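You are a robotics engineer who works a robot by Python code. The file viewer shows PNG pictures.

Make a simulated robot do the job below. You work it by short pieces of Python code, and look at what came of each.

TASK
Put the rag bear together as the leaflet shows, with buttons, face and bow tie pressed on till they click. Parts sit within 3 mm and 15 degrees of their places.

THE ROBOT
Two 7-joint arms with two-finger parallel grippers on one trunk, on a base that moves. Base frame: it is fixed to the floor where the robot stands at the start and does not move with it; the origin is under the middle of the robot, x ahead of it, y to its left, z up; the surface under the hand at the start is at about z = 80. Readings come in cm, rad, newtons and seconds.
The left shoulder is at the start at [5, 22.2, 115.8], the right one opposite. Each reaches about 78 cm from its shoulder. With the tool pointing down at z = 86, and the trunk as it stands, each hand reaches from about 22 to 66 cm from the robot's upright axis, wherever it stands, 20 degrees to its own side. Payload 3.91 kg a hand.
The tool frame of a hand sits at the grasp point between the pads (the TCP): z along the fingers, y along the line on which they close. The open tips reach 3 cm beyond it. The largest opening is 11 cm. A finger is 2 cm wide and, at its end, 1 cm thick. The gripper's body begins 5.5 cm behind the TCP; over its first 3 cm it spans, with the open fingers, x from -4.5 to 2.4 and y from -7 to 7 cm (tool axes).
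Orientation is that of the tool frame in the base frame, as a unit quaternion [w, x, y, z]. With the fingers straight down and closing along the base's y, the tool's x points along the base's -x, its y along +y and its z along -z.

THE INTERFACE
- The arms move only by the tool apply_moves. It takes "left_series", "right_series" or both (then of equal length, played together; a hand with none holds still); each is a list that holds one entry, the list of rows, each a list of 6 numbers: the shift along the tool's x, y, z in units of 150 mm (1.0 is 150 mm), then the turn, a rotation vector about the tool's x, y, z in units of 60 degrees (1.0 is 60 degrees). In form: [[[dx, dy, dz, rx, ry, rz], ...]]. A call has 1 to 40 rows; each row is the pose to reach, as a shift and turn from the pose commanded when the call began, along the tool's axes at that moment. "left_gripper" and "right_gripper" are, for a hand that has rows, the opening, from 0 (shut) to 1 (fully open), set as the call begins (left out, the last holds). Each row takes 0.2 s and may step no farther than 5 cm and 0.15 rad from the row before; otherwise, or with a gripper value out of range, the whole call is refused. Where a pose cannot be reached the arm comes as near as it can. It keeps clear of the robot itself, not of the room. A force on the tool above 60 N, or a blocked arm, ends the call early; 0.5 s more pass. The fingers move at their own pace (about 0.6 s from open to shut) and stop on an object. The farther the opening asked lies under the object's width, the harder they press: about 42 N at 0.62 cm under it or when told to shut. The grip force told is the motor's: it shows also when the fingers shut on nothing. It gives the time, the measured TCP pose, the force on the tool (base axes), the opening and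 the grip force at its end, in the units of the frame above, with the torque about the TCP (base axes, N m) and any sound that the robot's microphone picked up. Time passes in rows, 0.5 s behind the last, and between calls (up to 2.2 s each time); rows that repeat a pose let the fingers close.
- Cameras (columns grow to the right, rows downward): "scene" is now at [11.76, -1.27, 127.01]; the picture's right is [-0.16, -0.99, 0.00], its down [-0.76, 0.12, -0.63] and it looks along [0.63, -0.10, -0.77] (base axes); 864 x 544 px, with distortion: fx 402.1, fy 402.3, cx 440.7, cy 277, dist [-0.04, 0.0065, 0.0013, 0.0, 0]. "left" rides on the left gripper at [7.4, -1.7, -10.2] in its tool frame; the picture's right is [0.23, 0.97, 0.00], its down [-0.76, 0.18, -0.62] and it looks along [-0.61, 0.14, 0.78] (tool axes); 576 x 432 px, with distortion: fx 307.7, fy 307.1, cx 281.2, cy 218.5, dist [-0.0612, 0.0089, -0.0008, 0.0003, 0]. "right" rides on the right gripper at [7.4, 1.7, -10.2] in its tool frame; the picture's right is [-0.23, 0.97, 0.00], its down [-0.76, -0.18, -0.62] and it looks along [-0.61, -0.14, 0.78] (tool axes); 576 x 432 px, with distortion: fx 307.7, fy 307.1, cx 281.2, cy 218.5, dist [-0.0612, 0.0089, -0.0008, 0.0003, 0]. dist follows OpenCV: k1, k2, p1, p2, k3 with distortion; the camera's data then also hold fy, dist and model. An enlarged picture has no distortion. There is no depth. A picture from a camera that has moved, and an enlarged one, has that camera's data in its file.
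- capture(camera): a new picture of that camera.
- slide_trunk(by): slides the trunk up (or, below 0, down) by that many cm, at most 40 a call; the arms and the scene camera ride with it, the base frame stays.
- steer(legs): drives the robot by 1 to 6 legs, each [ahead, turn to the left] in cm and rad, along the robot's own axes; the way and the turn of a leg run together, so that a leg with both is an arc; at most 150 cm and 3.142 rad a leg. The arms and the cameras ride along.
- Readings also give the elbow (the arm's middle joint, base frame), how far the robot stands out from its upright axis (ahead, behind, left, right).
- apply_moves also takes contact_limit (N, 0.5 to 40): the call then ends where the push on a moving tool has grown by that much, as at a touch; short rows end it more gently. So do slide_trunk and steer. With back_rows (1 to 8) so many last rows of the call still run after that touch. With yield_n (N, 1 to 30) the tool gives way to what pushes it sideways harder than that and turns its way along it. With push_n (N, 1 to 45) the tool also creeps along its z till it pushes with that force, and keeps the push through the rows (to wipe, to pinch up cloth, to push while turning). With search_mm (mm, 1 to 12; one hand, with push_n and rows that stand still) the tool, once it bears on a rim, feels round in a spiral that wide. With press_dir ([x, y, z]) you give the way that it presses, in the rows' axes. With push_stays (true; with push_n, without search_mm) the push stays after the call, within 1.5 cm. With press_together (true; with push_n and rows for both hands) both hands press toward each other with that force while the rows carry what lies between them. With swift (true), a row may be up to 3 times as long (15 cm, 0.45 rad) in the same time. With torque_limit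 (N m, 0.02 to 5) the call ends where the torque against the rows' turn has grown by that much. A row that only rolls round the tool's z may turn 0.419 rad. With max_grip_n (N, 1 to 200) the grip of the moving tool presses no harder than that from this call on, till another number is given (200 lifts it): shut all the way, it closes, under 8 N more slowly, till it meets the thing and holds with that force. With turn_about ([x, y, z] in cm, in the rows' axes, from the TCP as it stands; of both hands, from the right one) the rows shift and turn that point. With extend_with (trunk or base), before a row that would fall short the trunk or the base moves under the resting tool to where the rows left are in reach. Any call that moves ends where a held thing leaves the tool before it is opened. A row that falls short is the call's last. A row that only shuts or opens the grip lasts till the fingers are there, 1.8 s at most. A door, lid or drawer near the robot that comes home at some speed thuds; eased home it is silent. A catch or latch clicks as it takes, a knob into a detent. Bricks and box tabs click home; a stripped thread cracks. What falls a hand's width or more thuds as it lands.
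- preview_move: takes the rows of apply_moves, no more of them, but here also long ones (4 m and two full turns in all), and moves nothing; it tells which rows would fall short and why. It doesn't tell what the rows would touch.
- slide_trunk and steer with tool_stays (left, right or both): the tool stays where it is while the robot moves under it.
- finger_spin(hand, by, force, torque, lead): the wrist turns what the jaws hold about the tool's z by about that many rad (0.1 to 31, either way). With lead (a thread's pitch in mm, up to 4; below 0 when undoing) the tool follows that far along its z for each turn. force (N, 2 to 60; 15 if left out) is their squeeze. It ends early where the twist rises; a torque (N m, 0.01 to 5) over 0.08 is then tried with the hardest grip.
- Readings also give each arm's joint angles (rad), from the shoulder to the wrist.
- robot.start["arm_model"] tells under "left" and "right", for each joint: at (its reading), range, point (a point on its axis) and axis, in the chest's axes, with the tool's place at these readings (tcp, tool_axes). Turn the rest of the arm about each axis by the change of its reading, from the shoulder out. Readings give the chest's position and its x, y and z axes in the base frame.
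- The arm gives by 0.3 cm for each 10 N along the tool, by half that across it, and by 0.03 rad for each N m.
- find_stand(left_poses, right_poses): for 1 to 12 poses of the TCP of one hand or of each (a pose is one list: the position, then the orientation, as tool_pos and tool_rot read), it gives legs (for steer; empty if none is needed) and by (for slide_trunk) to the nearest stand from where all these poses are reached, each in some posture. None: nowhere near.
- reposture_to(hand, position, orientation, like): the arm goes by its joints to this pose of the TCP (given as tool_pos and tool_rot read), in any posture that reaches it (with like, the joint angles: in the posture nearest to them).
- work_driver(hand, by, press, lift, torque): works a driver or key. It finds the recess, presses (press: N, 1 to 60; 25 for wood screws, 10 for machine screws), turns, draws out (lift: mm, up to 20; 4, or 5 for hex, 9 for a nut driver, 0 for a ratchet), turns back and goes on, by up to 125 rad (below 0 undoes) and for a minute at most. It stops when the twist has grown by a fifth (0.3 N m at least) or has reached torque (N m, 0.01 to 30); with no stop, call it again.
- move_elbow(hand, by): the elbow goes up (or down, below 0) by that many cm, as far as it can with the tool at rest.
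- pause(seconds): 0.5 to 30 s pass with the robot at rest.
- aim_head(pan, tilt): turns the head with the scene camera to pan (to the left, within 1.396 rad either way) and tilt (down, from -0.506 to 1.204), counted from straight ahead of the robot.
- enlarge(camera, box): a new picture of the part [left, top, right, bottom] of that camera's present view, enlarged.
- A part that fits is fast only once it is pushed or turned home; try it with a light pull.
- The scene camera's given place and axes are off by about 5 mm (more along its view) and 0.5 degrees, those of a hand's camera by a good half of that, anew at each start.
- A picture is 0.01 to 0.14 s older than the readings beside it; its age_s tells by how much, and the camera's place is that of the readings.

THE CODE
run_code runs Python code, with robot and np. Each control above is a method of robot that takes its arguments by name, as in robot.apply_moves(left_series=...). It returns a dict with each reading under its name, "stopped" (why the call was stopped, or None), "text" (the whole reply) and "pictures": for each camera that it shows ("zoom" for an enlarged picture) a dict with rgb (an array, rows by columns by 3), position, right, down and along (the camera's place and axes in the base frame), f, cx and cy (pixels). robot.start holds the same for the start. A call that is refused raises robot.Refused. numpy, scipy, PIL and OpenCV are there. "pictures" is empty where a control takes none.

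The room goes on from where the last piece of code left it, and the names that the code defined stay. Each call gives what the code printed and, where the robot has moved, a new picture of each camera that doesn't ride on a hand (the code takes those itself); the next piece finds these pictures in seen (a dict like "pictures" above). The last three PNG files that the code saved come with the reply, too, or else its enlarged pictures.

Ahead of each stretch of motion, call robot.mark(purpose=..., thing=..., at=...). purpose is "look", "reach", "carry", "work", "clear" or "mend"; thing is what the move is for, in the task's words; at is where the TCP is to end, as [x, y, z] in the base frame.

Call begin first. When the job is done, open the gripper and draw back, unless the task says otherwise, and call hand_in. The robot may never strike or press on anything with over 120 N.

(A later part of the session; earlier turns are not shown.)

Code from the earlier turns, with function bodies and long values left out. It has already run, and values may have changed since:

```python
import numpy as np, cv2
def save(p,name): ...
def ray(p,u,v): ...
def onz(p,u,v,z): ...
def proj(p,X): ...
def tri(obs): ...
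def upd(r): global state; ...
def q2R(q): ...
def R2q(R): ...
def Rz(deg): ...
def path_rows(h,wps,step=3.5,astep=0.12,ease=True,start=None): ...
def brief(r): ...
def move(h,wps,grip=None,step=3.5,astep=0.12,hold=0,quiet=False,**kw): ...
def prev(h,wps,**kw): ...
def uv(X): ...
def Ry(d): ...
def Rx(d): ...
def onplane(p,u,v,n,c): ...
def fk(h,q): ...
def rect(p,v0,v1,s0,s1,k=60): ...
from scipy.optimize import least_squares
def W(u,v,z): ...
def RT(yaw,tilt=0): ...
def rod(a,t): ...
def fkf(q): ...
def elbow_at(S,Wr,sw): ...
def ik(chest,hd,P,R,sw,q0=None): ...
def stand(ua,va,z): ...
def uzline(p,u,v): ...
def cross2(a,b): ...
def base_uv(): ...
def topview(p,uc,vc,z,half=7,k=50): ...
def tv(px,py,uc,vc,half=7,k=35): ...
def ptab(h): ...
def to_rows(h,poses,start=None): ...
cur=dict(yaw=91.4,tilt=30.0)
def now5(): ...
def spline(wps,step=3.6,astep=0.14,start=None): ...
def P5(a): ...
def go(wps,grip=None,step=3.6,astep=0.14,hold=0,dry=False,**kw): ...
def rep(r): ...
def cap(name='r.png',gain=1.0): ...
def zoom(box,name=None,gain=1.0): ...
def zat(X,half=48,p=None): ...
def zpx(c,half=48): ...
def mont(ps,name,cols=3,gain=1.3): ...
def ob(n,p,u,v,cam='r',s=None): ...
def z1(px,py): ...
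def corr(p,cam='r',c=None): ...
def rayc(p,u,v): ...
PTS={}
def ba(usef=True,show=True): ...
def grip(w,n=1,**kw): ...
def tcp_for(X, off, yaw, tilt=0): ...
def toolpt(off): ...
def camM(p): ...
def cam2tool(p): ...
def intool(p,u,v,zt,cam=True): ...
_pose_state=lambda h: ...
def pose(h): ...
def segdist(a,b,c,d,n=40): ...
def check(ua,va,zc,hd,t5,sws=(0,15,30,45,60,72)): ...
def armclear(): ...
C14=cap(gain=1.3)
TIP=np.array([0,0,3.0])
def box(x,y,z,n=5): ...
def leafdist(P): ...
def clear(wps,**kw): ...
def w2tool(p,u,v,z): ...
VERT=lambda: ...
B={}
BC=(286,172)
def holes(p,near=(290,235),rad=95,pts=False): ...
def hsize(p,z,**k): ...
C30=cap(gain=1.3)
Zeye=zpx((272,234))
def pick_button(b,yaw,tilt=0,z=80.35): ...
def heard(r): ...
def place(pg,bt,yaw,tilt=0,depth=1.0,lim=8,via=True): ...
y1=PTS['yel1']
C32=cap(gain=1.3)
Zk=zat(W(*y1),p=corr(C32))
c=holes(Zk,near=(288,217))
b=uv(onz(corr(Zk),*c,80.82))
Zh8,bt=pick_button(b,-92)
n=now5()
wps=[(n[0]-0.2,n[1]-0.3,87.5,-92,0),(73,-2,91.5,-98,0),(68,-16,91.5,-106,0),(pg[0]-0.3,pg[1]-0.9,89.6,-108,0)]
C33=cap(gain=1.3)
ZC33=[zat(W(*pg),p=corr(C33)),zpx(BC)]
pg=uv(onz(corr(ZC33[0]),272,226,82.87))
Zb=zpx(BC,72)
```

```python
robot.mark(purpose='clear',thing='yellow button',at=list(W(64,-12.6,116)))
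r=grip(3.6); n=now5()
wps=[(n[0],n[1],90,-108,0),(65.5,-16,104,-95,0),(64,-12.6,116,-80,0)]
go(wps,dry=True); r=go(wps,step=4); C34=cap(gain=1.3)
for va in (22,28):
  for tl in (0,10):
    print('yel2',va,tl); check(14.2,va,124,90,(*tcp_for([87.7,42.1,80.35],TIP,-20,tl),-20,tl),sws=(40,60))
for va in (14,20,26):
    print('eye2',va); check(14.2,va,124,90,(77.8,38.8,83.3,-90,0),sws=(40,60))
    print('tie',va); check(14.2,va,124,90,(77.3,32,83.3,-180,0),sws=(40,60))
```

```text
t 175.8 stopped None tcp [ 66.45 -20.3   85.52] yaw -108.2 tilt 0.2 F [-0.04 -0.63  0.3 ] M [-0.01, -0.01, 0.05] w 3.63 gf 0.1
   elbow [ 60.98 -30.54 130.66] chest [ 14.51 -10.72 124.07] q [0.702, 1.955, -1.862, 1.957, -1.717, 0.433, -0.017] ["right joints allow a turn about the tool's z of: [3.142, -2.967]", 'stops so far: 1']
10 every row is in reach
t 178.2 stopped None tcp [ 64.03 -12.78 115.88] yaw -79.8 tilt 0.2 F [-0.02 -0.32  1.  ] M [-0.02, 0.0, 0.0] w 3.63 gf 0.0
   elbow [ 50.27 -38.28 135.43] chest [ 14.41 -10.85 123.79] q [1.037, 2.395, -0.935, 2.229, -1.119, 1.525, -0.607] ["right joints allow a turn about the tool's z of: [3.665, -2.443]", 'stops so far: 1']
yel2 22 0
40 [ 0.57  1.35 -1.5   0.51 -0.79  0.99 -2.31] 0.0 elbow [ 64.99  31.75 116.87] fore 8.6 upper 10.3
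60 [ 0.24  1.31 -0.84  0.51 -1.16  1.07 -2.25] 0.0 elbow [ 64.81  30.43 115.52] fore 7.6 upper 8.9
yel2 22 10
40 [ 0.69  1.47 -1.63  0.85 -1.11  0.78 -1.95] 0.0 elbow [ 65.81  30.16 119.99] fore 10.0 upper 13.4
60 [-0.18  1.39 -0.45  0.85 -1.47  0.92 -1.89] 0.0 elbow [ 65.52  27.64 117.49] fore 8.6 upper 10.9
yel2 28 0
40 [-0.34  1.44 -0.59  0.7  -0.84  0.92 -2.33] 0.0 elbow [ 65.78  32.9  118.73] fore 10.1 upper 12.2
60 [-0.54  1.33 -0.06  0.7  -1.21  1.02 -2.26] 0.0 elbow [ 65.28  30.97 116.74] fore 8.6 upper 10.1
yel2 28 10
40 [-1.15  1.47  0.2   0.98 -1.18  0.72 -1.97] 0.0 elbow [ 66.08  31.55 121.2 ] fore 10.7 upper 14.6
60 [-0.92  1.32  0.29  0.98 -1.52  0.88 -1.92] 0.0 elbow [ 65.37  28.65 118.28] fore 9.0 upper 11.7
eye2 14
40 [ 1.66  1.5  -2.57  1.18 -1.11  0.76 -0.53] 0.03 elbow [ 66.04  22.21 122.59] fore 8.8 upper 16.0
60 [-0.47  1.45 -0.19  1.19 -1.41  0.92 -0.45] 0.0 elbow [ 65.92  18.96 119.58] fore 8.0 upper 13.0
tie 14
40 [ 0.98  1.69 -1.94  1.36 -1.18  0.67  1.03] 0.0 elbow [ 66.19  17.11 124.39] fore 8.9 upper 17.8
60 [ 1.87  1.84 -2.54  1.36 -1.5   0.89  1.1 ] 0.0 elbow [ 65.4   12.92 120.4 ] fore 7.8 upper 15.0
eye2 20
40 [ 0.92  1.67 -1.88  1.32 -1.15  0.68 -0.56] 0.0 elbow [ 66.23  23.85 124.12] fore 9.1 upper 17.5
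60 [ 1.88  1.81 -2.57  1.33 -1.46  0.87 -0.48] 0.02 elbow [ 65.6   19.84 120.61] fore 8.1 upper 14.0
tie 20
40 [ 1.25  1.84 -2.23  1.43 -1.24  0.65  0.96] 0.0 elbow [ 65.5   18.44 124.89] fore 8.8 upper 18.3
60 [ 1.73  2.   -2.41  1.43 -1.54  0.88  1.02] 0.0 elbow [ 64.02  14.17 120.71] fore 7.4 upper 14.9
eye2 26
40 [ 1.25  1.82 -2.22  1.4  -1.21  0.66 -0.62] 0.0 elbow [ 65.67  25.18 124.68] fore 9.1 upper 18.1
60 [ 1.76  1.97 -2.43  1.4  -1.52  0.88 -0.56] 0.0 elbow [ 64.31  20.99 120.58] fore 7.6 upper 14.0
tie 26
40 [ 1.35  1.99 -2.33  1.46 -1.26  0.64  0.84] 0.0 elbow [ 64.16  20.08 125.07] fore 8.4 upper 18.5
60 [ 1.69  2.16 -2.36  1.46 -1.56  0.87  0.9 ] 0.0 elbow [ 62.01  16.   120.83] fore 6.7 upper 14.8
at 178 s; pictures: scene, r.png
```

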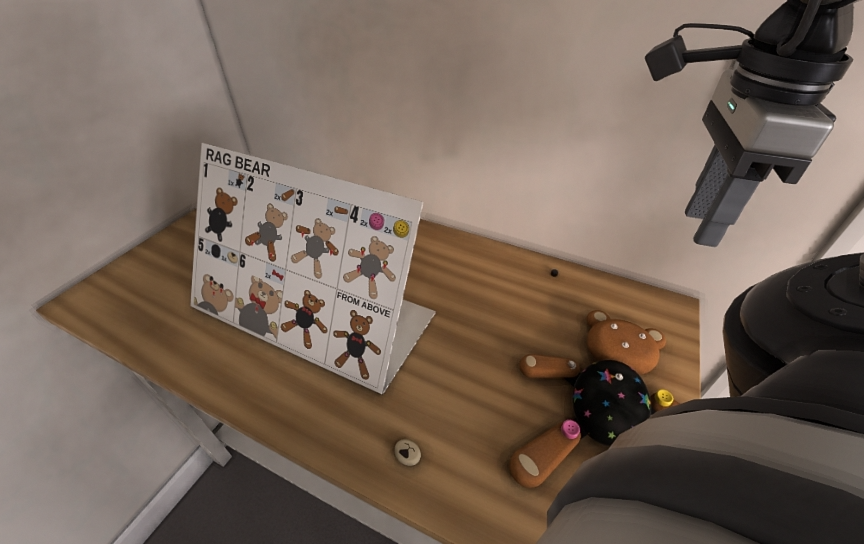

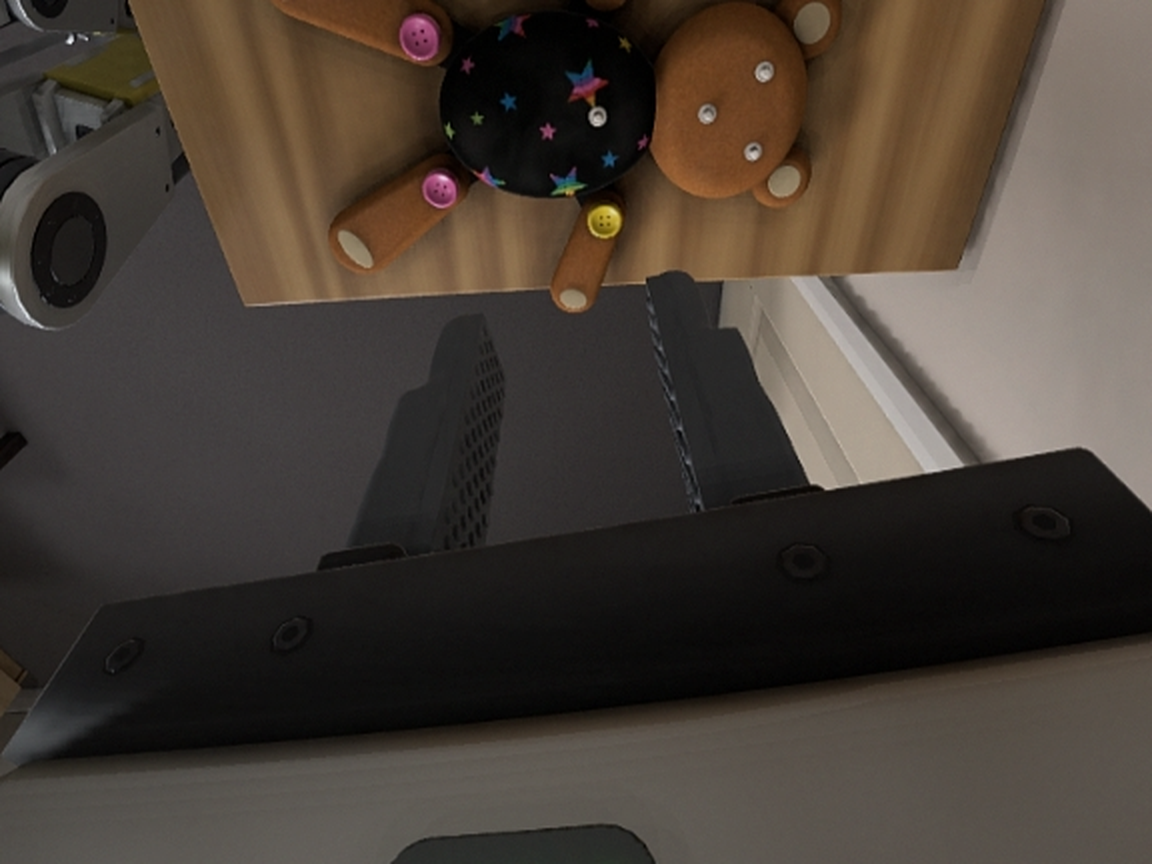

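```python
ZC34=[zpx((365,56)),zpx((299,58))]
robot.mark(purpose='reach',thing='second yellow button',at=list(W(87.2,42.5,83.4)))
h0=base_uv()[1]
r=upd(robot.steer(legs=[[0,np.radians(90.3-h0)],[38,0]])); cur['yaw']+=base_uv()[1]-h0; rep(r); print(base_uv(),cur)
y2=np.array([87.75,42.1,80.82]); T=tcp_for([y2[0],y2[1],80.45],TIP,-35,10); print(T)
wps=[(76,44,114.5,-45,2),(84.5,43,104,-38,7),(T[0]-0.2,T[1]+0.1,90,-35,10)]
clear(wps+[(*T,-35,10)]); go(wps+[(*T,-35,10)],dry=True)
```

```text
t 182.0 stopped None tcp [ 61.39  43.66 115.88] yaw -58.2 tilt 0.2 F [-0.77 -0.21 -0.1 ] M [-0.04, 0.01, -0.04] w 3.63 gf 0.0
   elbow [ 58.12  14.91 135.52] chest [ 14.48  27.22 123.87] q [1.035, 2.393, -0.935, 2.227, -1.121, 1.525, -0.607] ['stops so far: 1']
(array([14.46, 27.02]), np.float64(90.17206272116401)) {'yaw': np.float64(-58.39949112356797), 'tilt': np.float64(0.0)}
[87.32 42.4  83.4 ]
clearance leaflet 8.9 wall 4.2
15 every row is in reach
at 182 s; pictures: scene, 375_zoom.png, 376_zoom.png
```

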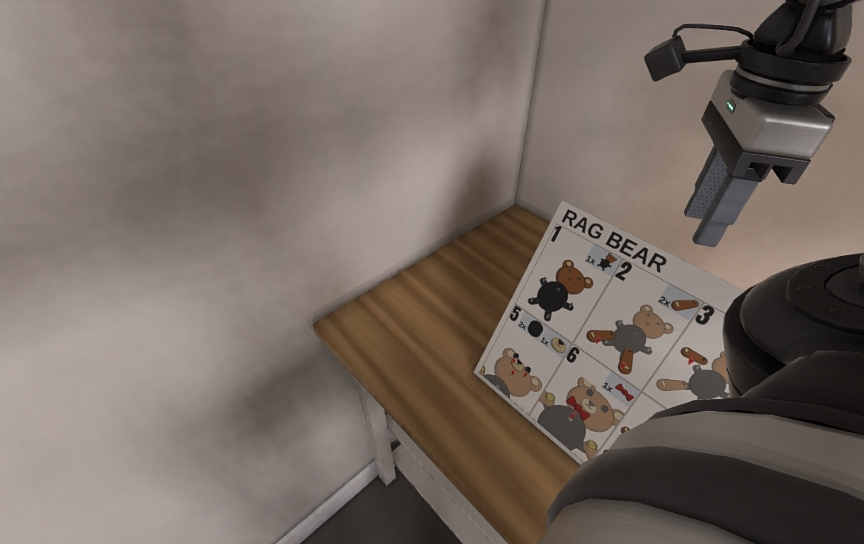

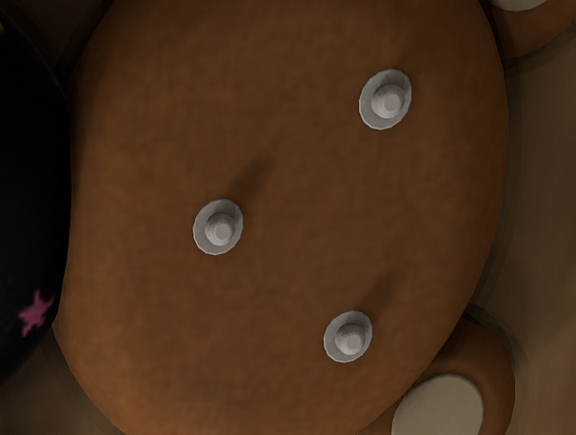

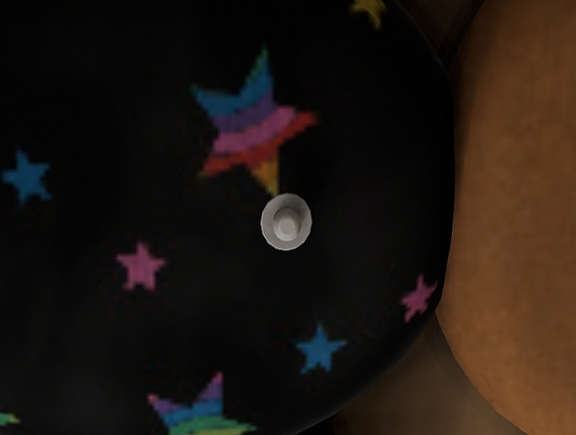

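```python
r=go(wps,hold=1); armclear(); C35=cap(gain=1.3)
Zk=zat(W(*y2),p=corr(C35)); mont([Zk],'z1.png',cols=1)
c=holes(Zk,near=(288,217)); b=uv(onz(corr(Zk),*c,80.82)); print(c,b)
```

```text
t 185.2 stopped None tcp [87.14 42.41 90.17] yaw -34.9 tilt 10.1 F [ 1.77 -0.04  0.  ] M [0.01, 0.04, -0.02] w 3.63 gf 0.1
   elbow [ 66.5   29.28 125.59] chest [ 14.38  27.18 124.03] q [0.939, 1.745, -1.756, 1.131, -1.265, 0.894, -1.632] ["right joints allow a turn about the tool's z of: [4.538, -1.396]", 'stops so far: 1']
   clear to leaflet top: fore 14.7 upper 19.0 hand 19.3
[290.63 213.71] [87.71 42.18 80.82]
at 185 s; pictures: scene, r.png, z1.png
```

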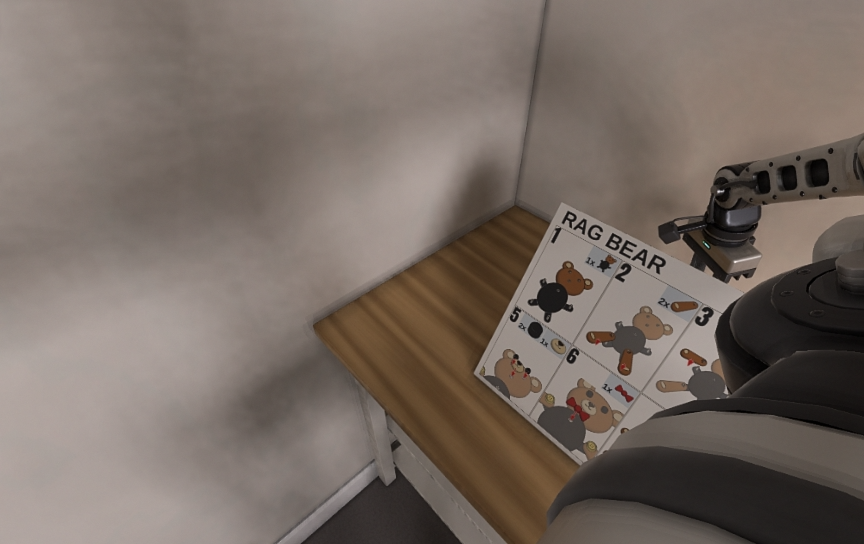

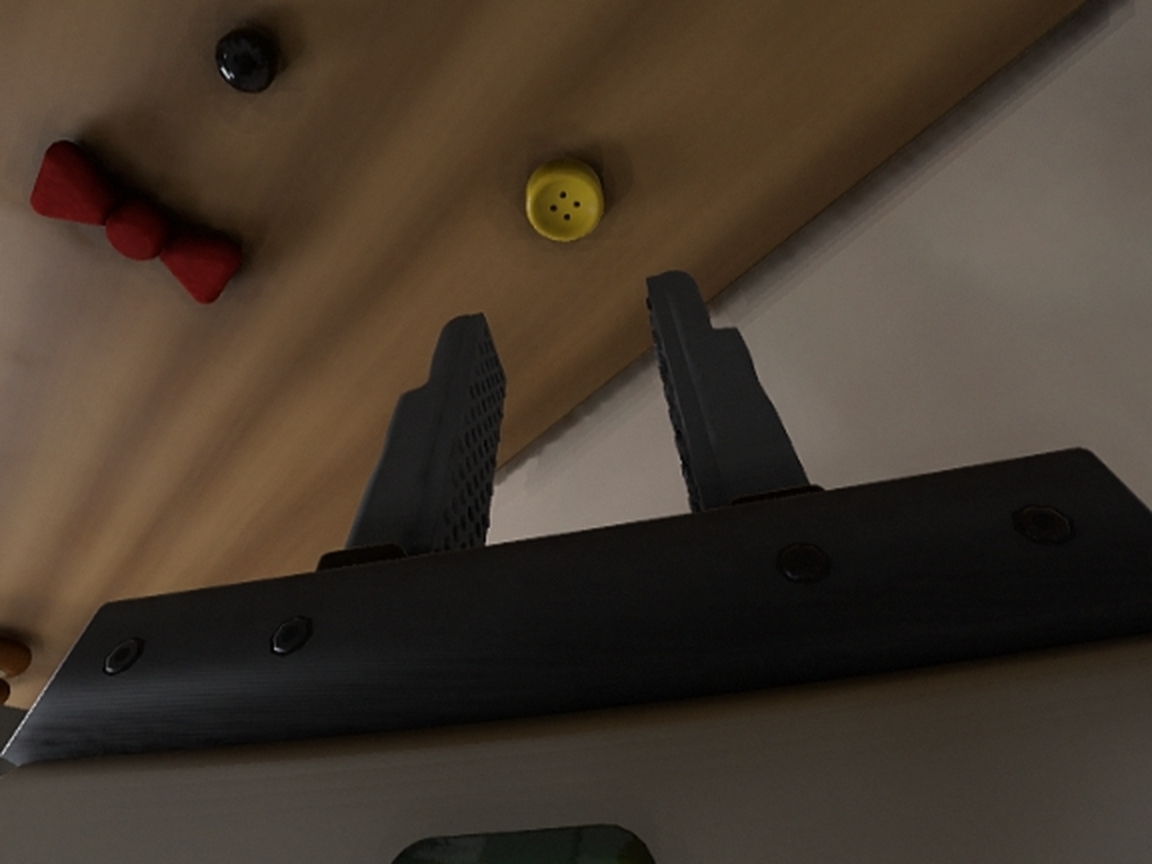

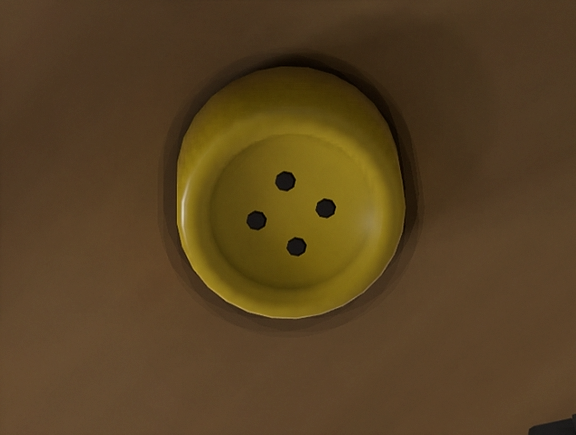

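```python
ZC35=[zpx((123,36)),zpx((68,111),66)]; mont(ZC35,'z2.png',cols=2,gain=2.2)
out=pick_button(b,-35,10,z=80.5); armclear()
if out: Zh9,bt=out; print(bt); mont([Zh9],'z1.png',cols=1,gain=1.6)
```

```text
t 188.4 stopped None tcp [87.29 42.52 83.49] yaw -34.9 tilt 10.1 F [-0.1  -0.03 -0.3 ] M [0.0, -0.01, 0.02] w 3.63 gf 0.0
   elbow [ 66.46  33.66 121.84] chest [ 14.38  27.18 124.03] q [0.834, 1.548, -1.909, 0.937, -1.002, 0.723, -1.749] ["right joints allow a turn about the tool's z of: [4.712, -1.222]", 'stops so far: 1']
t 188.9 stopped None tcp [87.28 42.51 83.48] yaw -34.9 tilt 10.1 F [ 0.12  0.34 -0.6 ] M [-0.01, -0.01, 0.03] w 2.27 gf 41.7
   elbow [ 66.13  33.46 122.01] chest [ 14.38  27.18 124.03] q [0.834, 1.546, -1.909, 0.937, -1.002, 0.723, -1.749] ["right joints allow a turn about the tool's z of: [4.712, -1.222]", 'stops so far: 1']
holes in hand [294.25 228.06] [-0.18  0.07  2.74] size 0.3706646355659288
   clear to leaflet top: fore 11.1 upper 15.2 hand 19.8
[-0.07  0.07  3.38]
at 189 s; pictures: scene, z2.png, z1.png
```

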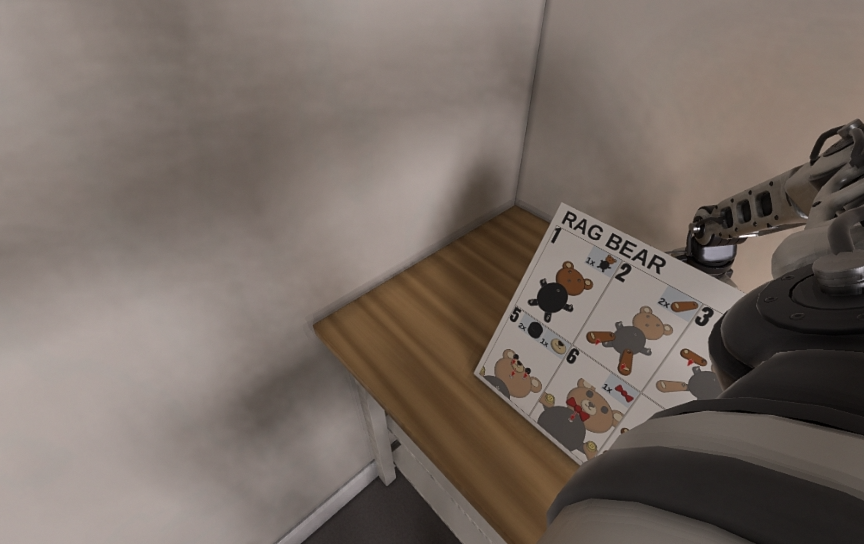

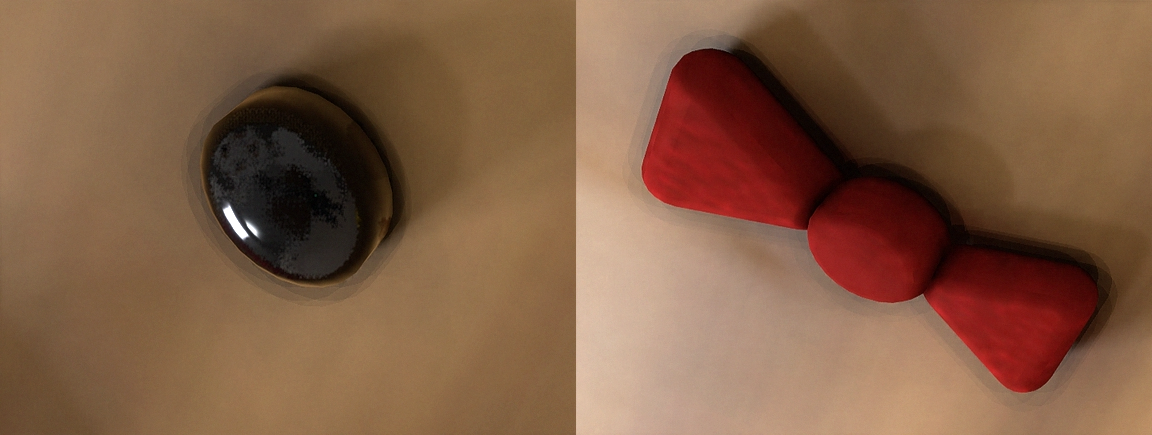

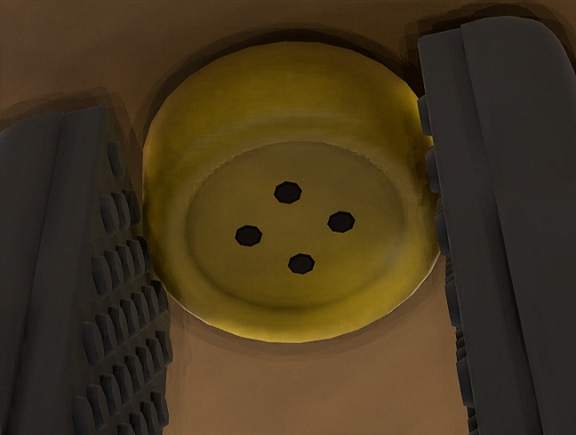

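```python
robot.mark(purpose='carry',thing='second yellow button',at=list(W(66.6,-5.8,85.8)))
n=now5()
wps=[(n[0]-0.2,n[1],89,-35,10),(84.5,43,104,-42,10),(76,44,114.5,-55,10),(64,44,116,-68,10)]
clear(wps); go(wps,dry=True); r=go(wps,step=4); print(holes(zpx(BC)))
r=upd(robot.steer(legs=[[-35.5,0]])); rep(r); print(base_uv())
pg=B['shL']; T=tcp_for(pg+[0,0,3.6],bt,-70,10)
wps=[(66.5,0,104,-70,10),(T[0]+0.8,T[1]-2.2,T[2],-70,10)]
clear(wps); go(wps+[(T[0],T[1],85.5,-70,10)],dry=True)
```

```text
clearance leaflet 9.0 wall 4.2
15 every row is in reach
t 192.0 stopped None tcp [ 63.77  44.08 115.94] yaw -68.2 tilt 10.1 F [-0.19 -0.05 -0.1 ] M [-0.01, 0.02, 0.01] w 2.27 gf 41.4
   elbow [ 60.78  18.   134.53] chest [ 14.53  27.26 123.78] q [0.974, 2.257, -0.881, 2.128, -1.225, 1.707, -0.391] ["right joints allow a turn about the tool's z of: [3.491, -2.618]", 'stops so far: 1']
[292.71 226.3 ]
t 194.4 stopped None tcp [ 63.98   8.19 116.07] yaw -68.1 tilt 10.0 F [ 0.32 -0.02 -0.1 ] M [0.0, -0.01, 0.0] w 2.27 gf 41.9
   elbow [ 60.68 -17.82 134.63] chest [ 14.45  -8.73 123.8 ] q [0.974, 2.255, -0.881, 2.126, -1.225, 1.707, -0.394] ['stops so far: 1']
(array([14.64, -8.9 ]), np.float64(89.77099226457243))
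clearance leaflet 7.2 wall 22.8
12 every row is in reach
at 194 s; pictures: scene, 397_zoom.png
```

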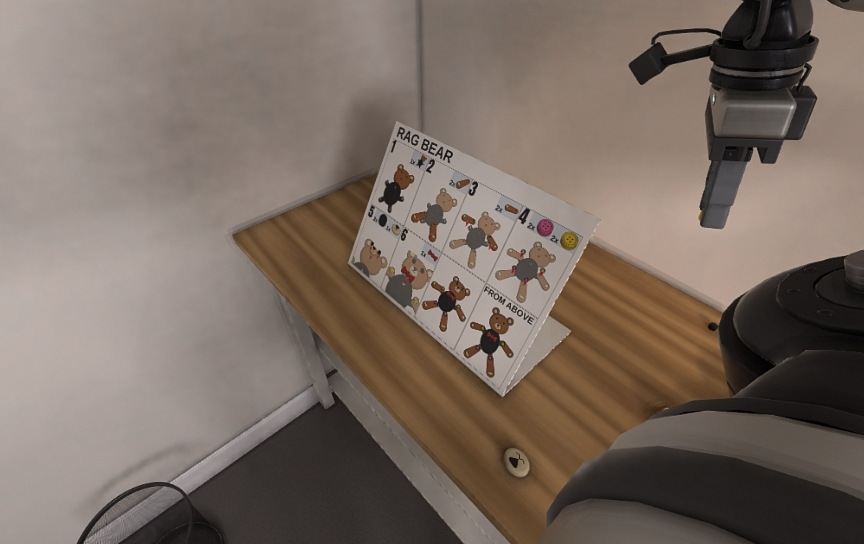

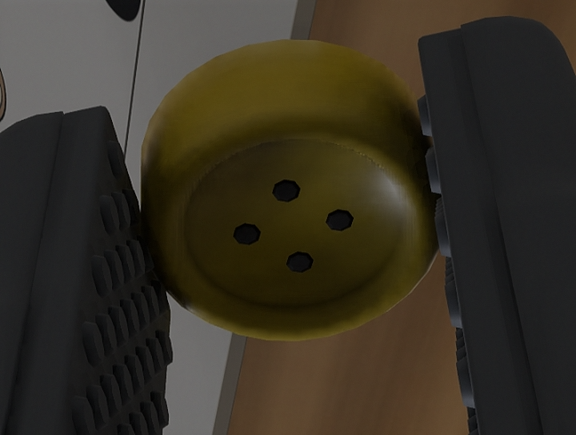

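```python
r=go(wps,hold=1); C36=cap(gain=1.3)
ZC36=[zat(W(*pg),p=corr(C36)),zpx(BC)]; mont(ZC36,'z1.png',cols=2); print(holes(ZC36[1]))
```

```text
t 196.9 stopped None tcp [67.42 -8.24 89.76] yaw -69.9 tilt 10.1 F [-0.66  0.55  0.  ] M [0.0, 0.0, 0.01] w 2.27 gf 41.8
   elbow [ 59.49 -21.5  130.96] chest [ 14.45  -9.   123.54] q [1.127, 2.332, -2.096, 2.07, -1.843, 0.831, -0.538] ["right joints allow a turn about the tool's z of: [3.665, -2.618]", 'stops so far: 1']
[292.65 226.19]
at 197 s; pictures: scene, r.png, z1.png
```

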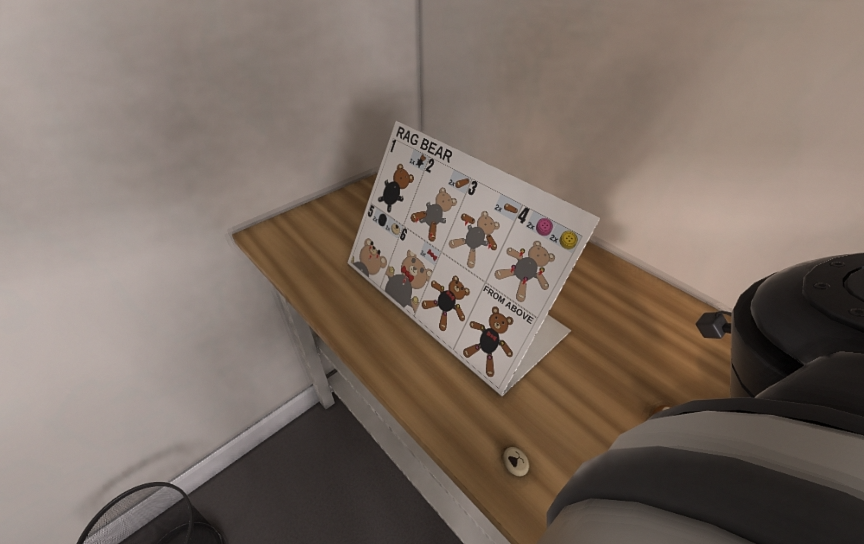

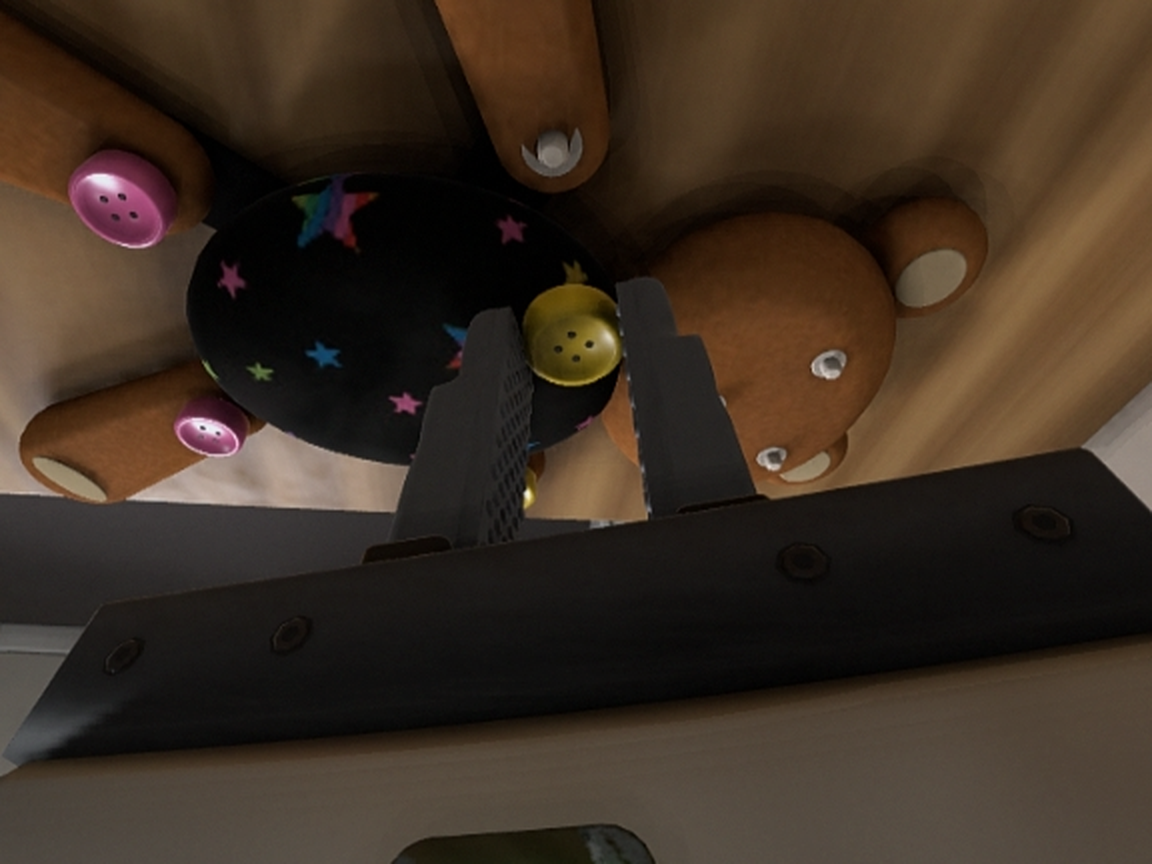

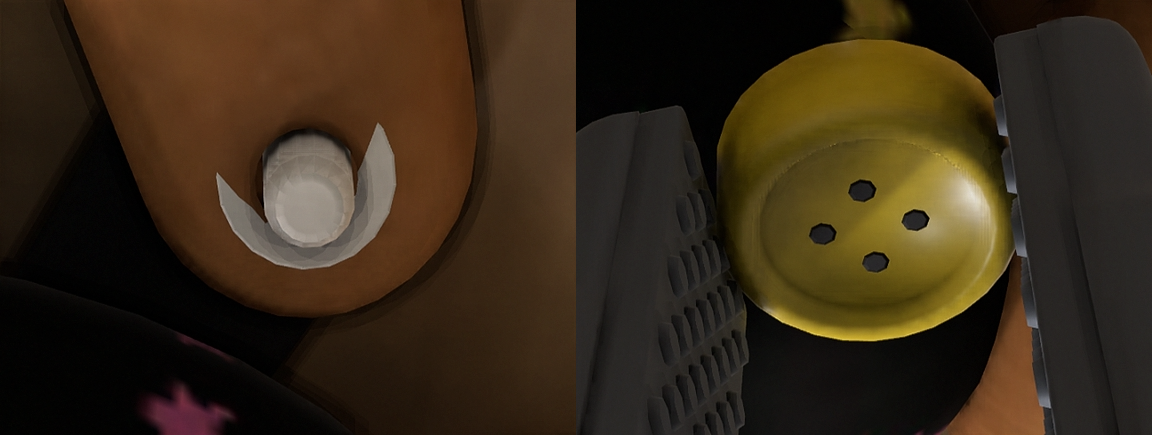

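```python
ZC36e=[zpx((414,183)),zpx((386,229))]
pg=uv(onz(corr(ZC36[0]),310,208,82.87)); B['shL']=pg; print(pg)
bt=bt+[0.015,-0.01,0]
r=place(pg,bt,-72,10,via=True)
Zb=zpx(BC,72); mont([Zb]+ZC36e,'z1.png',cols=3,gain=1.5)
```

```text
[67.   -6.18 82.87]
t 198.0 stopped None tcp [66.67 -5.68 86.81] yaw -72.3 tilt 9.7 F [-0.75  0.11  0.  ] M [-0.01, 0.0, 0.02] w 2.27 gf 41.7
   elbow [ 61.63 -19.43 128.62] chest [ 14.45  -9.   123.54] q [1.19, 2.197, -2.178, 2.032, -1.922, 0.81, -0.354] ["right joints allow a turn about the tool's z of: [3.665, -2.793]", 'stops so far: 1']
off [ 0.07  0.07 -0.62]
t 199.9 stopped stopped in row 7 (right hand): the force on the tool changed by as much as was asked; the commanded pose now lies on the row's line, as far along as the tool got tcp [66.71 -5.61 86.28] yaw -71.8 tilt 10.2 F [0.87 0.23 0.6 ] M [-0.05, 0.01, -0.04] w 2.27 gf 42.3
   elbow [ 61.82 -18.76 128.14] chest [ 14.44  -8.99 123.54] q [1.19, 2.173, -2.19, 2.016, -1.923, 0.805, -0.347] ["right joints allow a turn about the tool's z of: [3.665, -2.793]", 'stops so far: 1', "stopped in row 7 (right hand): the force on the tool changed by as much as was asked; the commanded pose now lies on the row's line, as far along as the tool got"]
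part bottom [66.97 -6.21 82.97] off / sunk [ 0.03  0.02 -0.1 ] []
at 200 s; pictures: scene, z1.png
```

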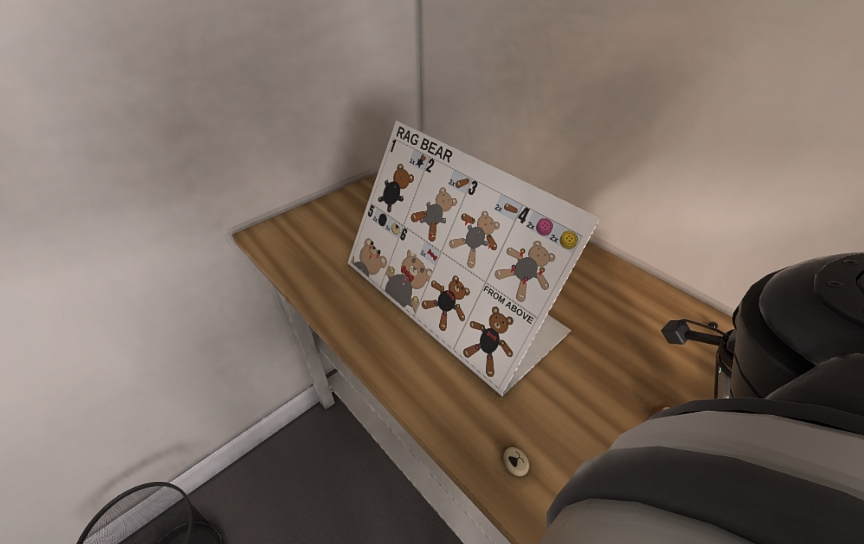

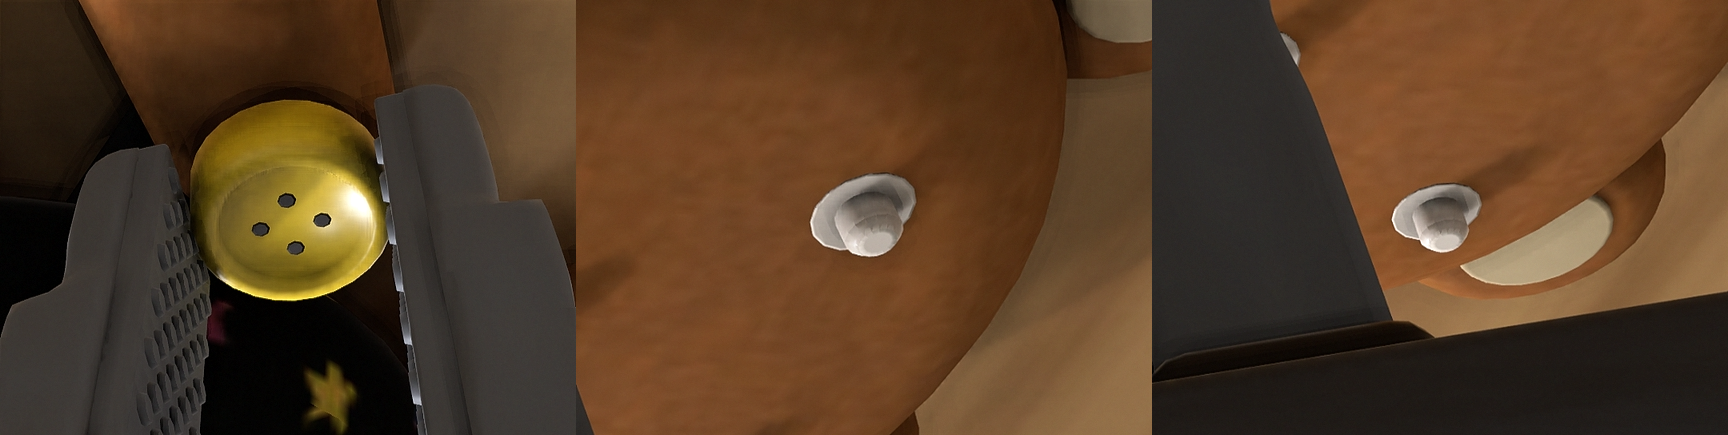

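```python
robot.mark(purpose='work',thing='second yellow button',at=list(W(66.7,-5.6,85.7)))
r=upd(robot.apply_moves(right_series=[[[0,0,0,0,0,0]]*2],push_n=10,search_mm=3,press_dir=VERT())); rep(r)
print('bottom',toolpt(bt),pg-toolpt(bt),heard(r))
Zb=zpx(BC); print(holes(Zb)); mont([Zb],'z1.png',cols=1,gain=1.3)
```

```text
t 209.9 stopped stopped in row 2 (right hand): it sank and bears again, or is held from two sides; the commanded pose is now the measured one tcp [66.57 -5.88 85.71] yaw -71.8 tilt 10.1 F [1.8  1.41 0.6 ] M [0.01, -0.02, 0.01] w 2.27 gf 41.1
   elbow [ 62.55 -18.   128.43] chest [ 14.45  -8.99 123.53] q [1.159, 2.149, -2.204, 2.009, -1.936, 0.761, -0.319] ["right joints allow a turn about the tool's z of: [3.665, -4.014]", 'the right tool went since the first touch: [-0.18, -0.26, -0.55]', 'heard: snap', 'stops so far: 1', 'stopped in row 2 (right hand): it sank and bears again, or is held from two sides; the commanded pose is now the measured one']
bottom [66.82 -6.47 82.4 ] [0.18 0.28 0.47] ['heard: snap']
[292.69 226.25]
at 210 s; pictures: scene, z1.png
```

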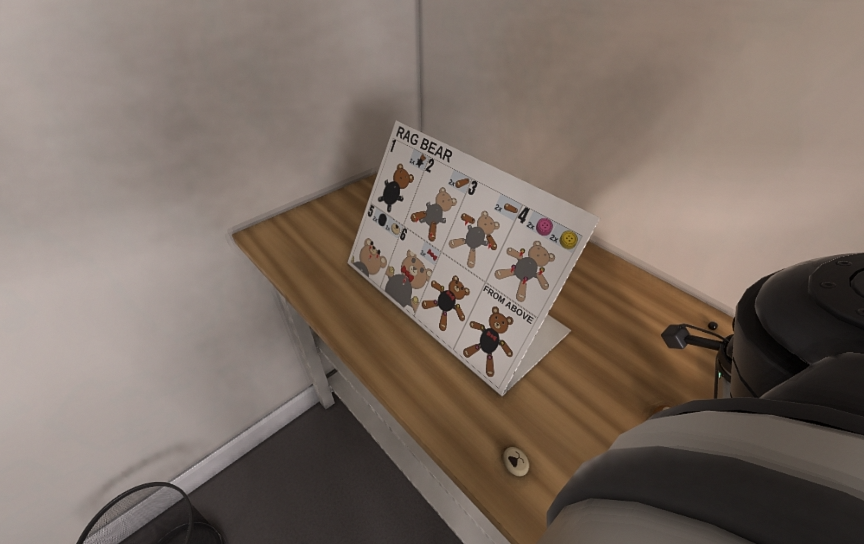

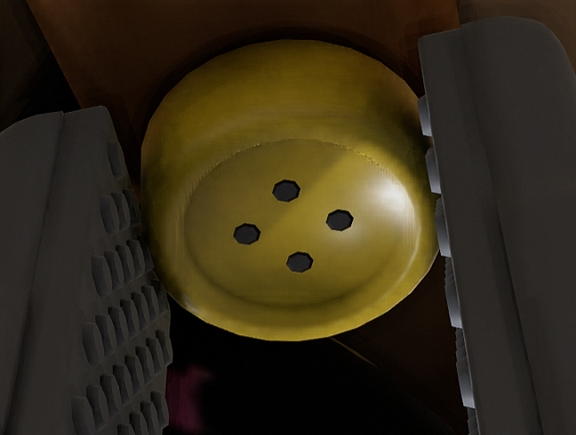

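```python
robot.mark(purpose='clear',thing='second yellow button',at=list(W(66.6,-5.5,89)))
r=grip(3.2)
e1=uv(onz(corr(C30),545/2,467/2,80.7)); print(e1,uv(onz(corr(C14),927/2,215/2,80.7)))
n=now5()
robot.mark(purpose='reach',thing='eye',at=list(W(e1[0],e1[1],83.35)))
wps=[(n[0],n[1]+0.2,88.8,n[3],10),(73,-3,92,-55,6),(85,0.5,90.5,-22,1),(e1[0],e1[1],86.6,-12,0)]
clear(wps); go(wps+[(e1[0],e1[1],83.3,-12,0)],dry=True)
r=go(wps,hold=1); C37=cap(gain=1.3)
Zk=zat(W(*e1),p=corr(C37),half=36); mont([Zk,Zeye],'z1.png',cols=2,gain=1.8)
```

```text
t 210.5 stopped None tcp [66.54 -5.79 85.43] yaw -71.8 tilt 10.2 F [ 0.26  0.17 -0.2 ] M [-0.03, 0.03, -0.04] w 3.19 gf 0.2
   elbow [ 62.44 -18.02 128.29] chest [ 14.45  -8.99 123.54] q [1.161, 2.145, -2.208, 2.007, -1.937, 0.759, -0.316] ["right joints allow a turn about the tool's z of: [3.665, -4.014]", 'stops so far: 1']
[89.08  1.79 80.7 ] [89.09  1.8  80.7 ]
clearance leaflet 10.1 wall 1.9
12 every row is in reach
t 213.2 stopped None tcp [89.17  1.81 86.5 ] yaw -11.9 tilt 0.2 F [ 0.32 -0.43 -0.2 ] M [-0.01, 0.0, -0.01] w 3.19 gf 0.1
   elbow [ 66.3   -5.24 122.05] chest [ 14.48  -8.9  123.61] q [1.408, 1.641, -2.503, 0.773, -0.623, 0.909, -2.585] ["right joints allow a turn about the tool's z of: [5.585, -0.349]", 'stops so far: 1']
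at 213 s; pictures: scene, r.png, z1.png
```

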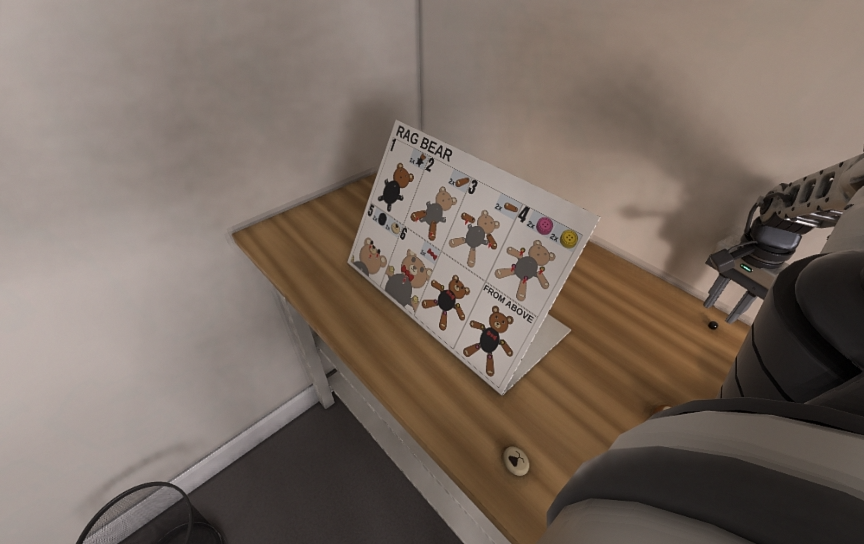

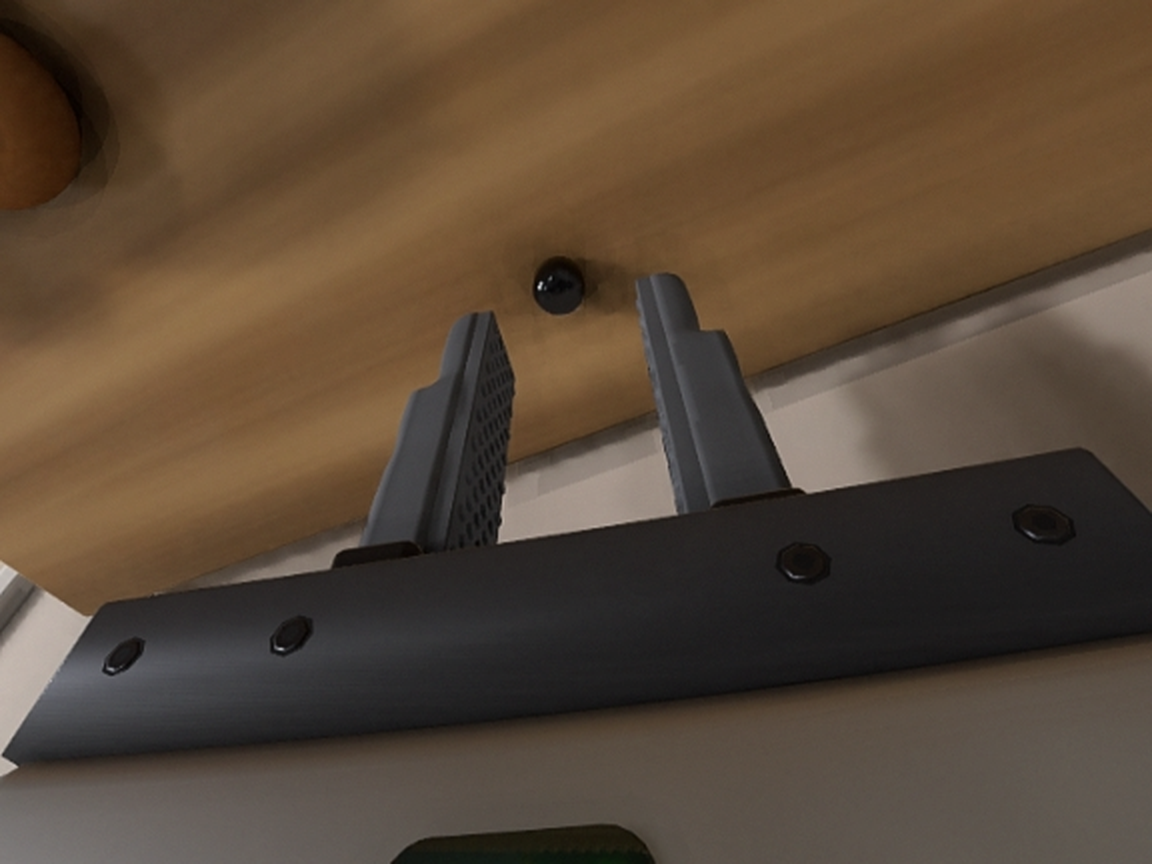

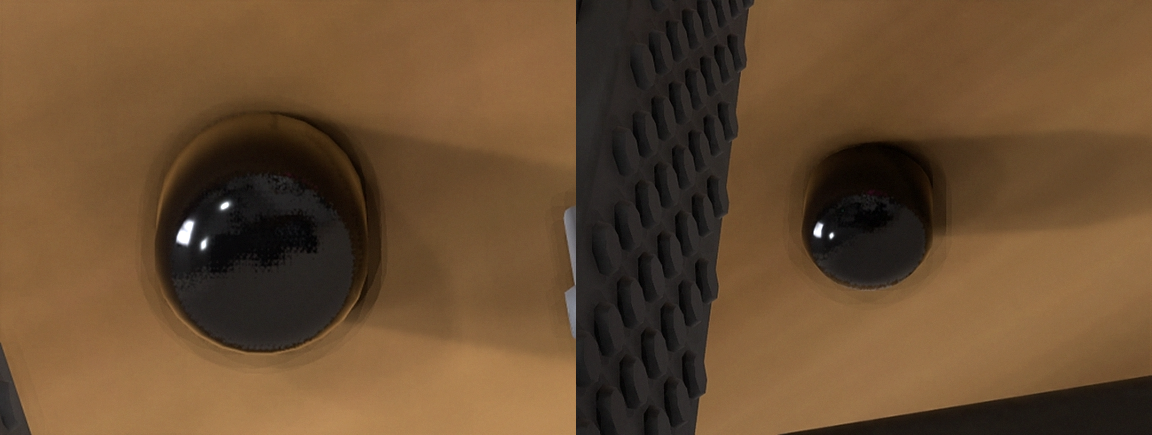

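```python
def cylfit(p,ext,z0=80.17,x0=None,z1=None):
    pc=corr(p); a=np.linspace(0,2*np.pi,90)
    def f(x):
        zz=x[3] if z1 is None else z1
        P=np.vstack([np.c_[x[0]+x[2]*np.cos(a),x[1]+x[2]*np.sin(a),np.full(90,z)] for z in (z0,zz)]); q=proj(pc,P)
        return np.array([q[:,0].min(),q[:,0].max(),q[:,1].min(),q[:,1].max()])-ext
    c=onz(pc,(ext[0]+ext[1])/2,(ext[2]+ext[3])/2,z0+.4); s=least_squares(f,[c[0],c[1],0.7,z0+0.7]); x=s.x
    return uv(np.array([x[0],x[1],z0])),x[2],x[3]-z0
e,rr,hh=cylfit(Zk,np.array([155,367,112,353.])); print(e,rr,hh, cylfit(Zeye,np.array([803-576,933-576,142,290.])))
r=go([(e[0],e[1],85,-12,0),(e[0],e[1],83.38,-12,0)],step=0.6,grip=2.7/11,contact_limit=4)
Zpre=zpx(BC,36)
if not r['stopped']: r=grip(0)
Zh10=zpx(BC,36); mont([Zpre,Zh10],'z1.png',cols=2,gain=2.0)
```

```text
[89.14  1.54 80.17] 0.7255569510653495 0.744465235215813 (array([89.18,  1.73, 80.17]), np.float64(0.7209016812556731), np.float64(0.8832074202796321))
t 215.1 stopped None tcp [89.23  1.57 83.43] yaw -12.0 tilt 0.3 F [ 0.9   0.14 -0.1 ] M [0.04, -0.01, 0.01] w 2.7 gf 0.0
   elbow [ 66.14  -1.   119.64] chest [ 14.48  -8.86 123.61] q [1.016, 1.456, -2.574, 0.642, -0.014, 0.871, -2.829] ["right joints allow a turn about the tool's z of: [5.76, -0.175]", 'stops so far: 1']
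t 215.6 stopped None tcp [89.23  1.57 83.44] yaw -12.0 tilt 0.3 F [ 0.24 -0.14  1.1 ] M [0.03, -0.02, -0.02] w 1.35 gf 42.1
   elbow [ 66.14  -1.   119.64] chest [ 14.48  -8.87 123.61] q [1.016, 1.454, -2.574, 0.642, -0.014, 0.871, -2.829] ["right joints allow a turn about the tool's z of: [5.76, -0.175]", 'stops so far: 1']
at 216 s; pictures: scene, z1.png
```

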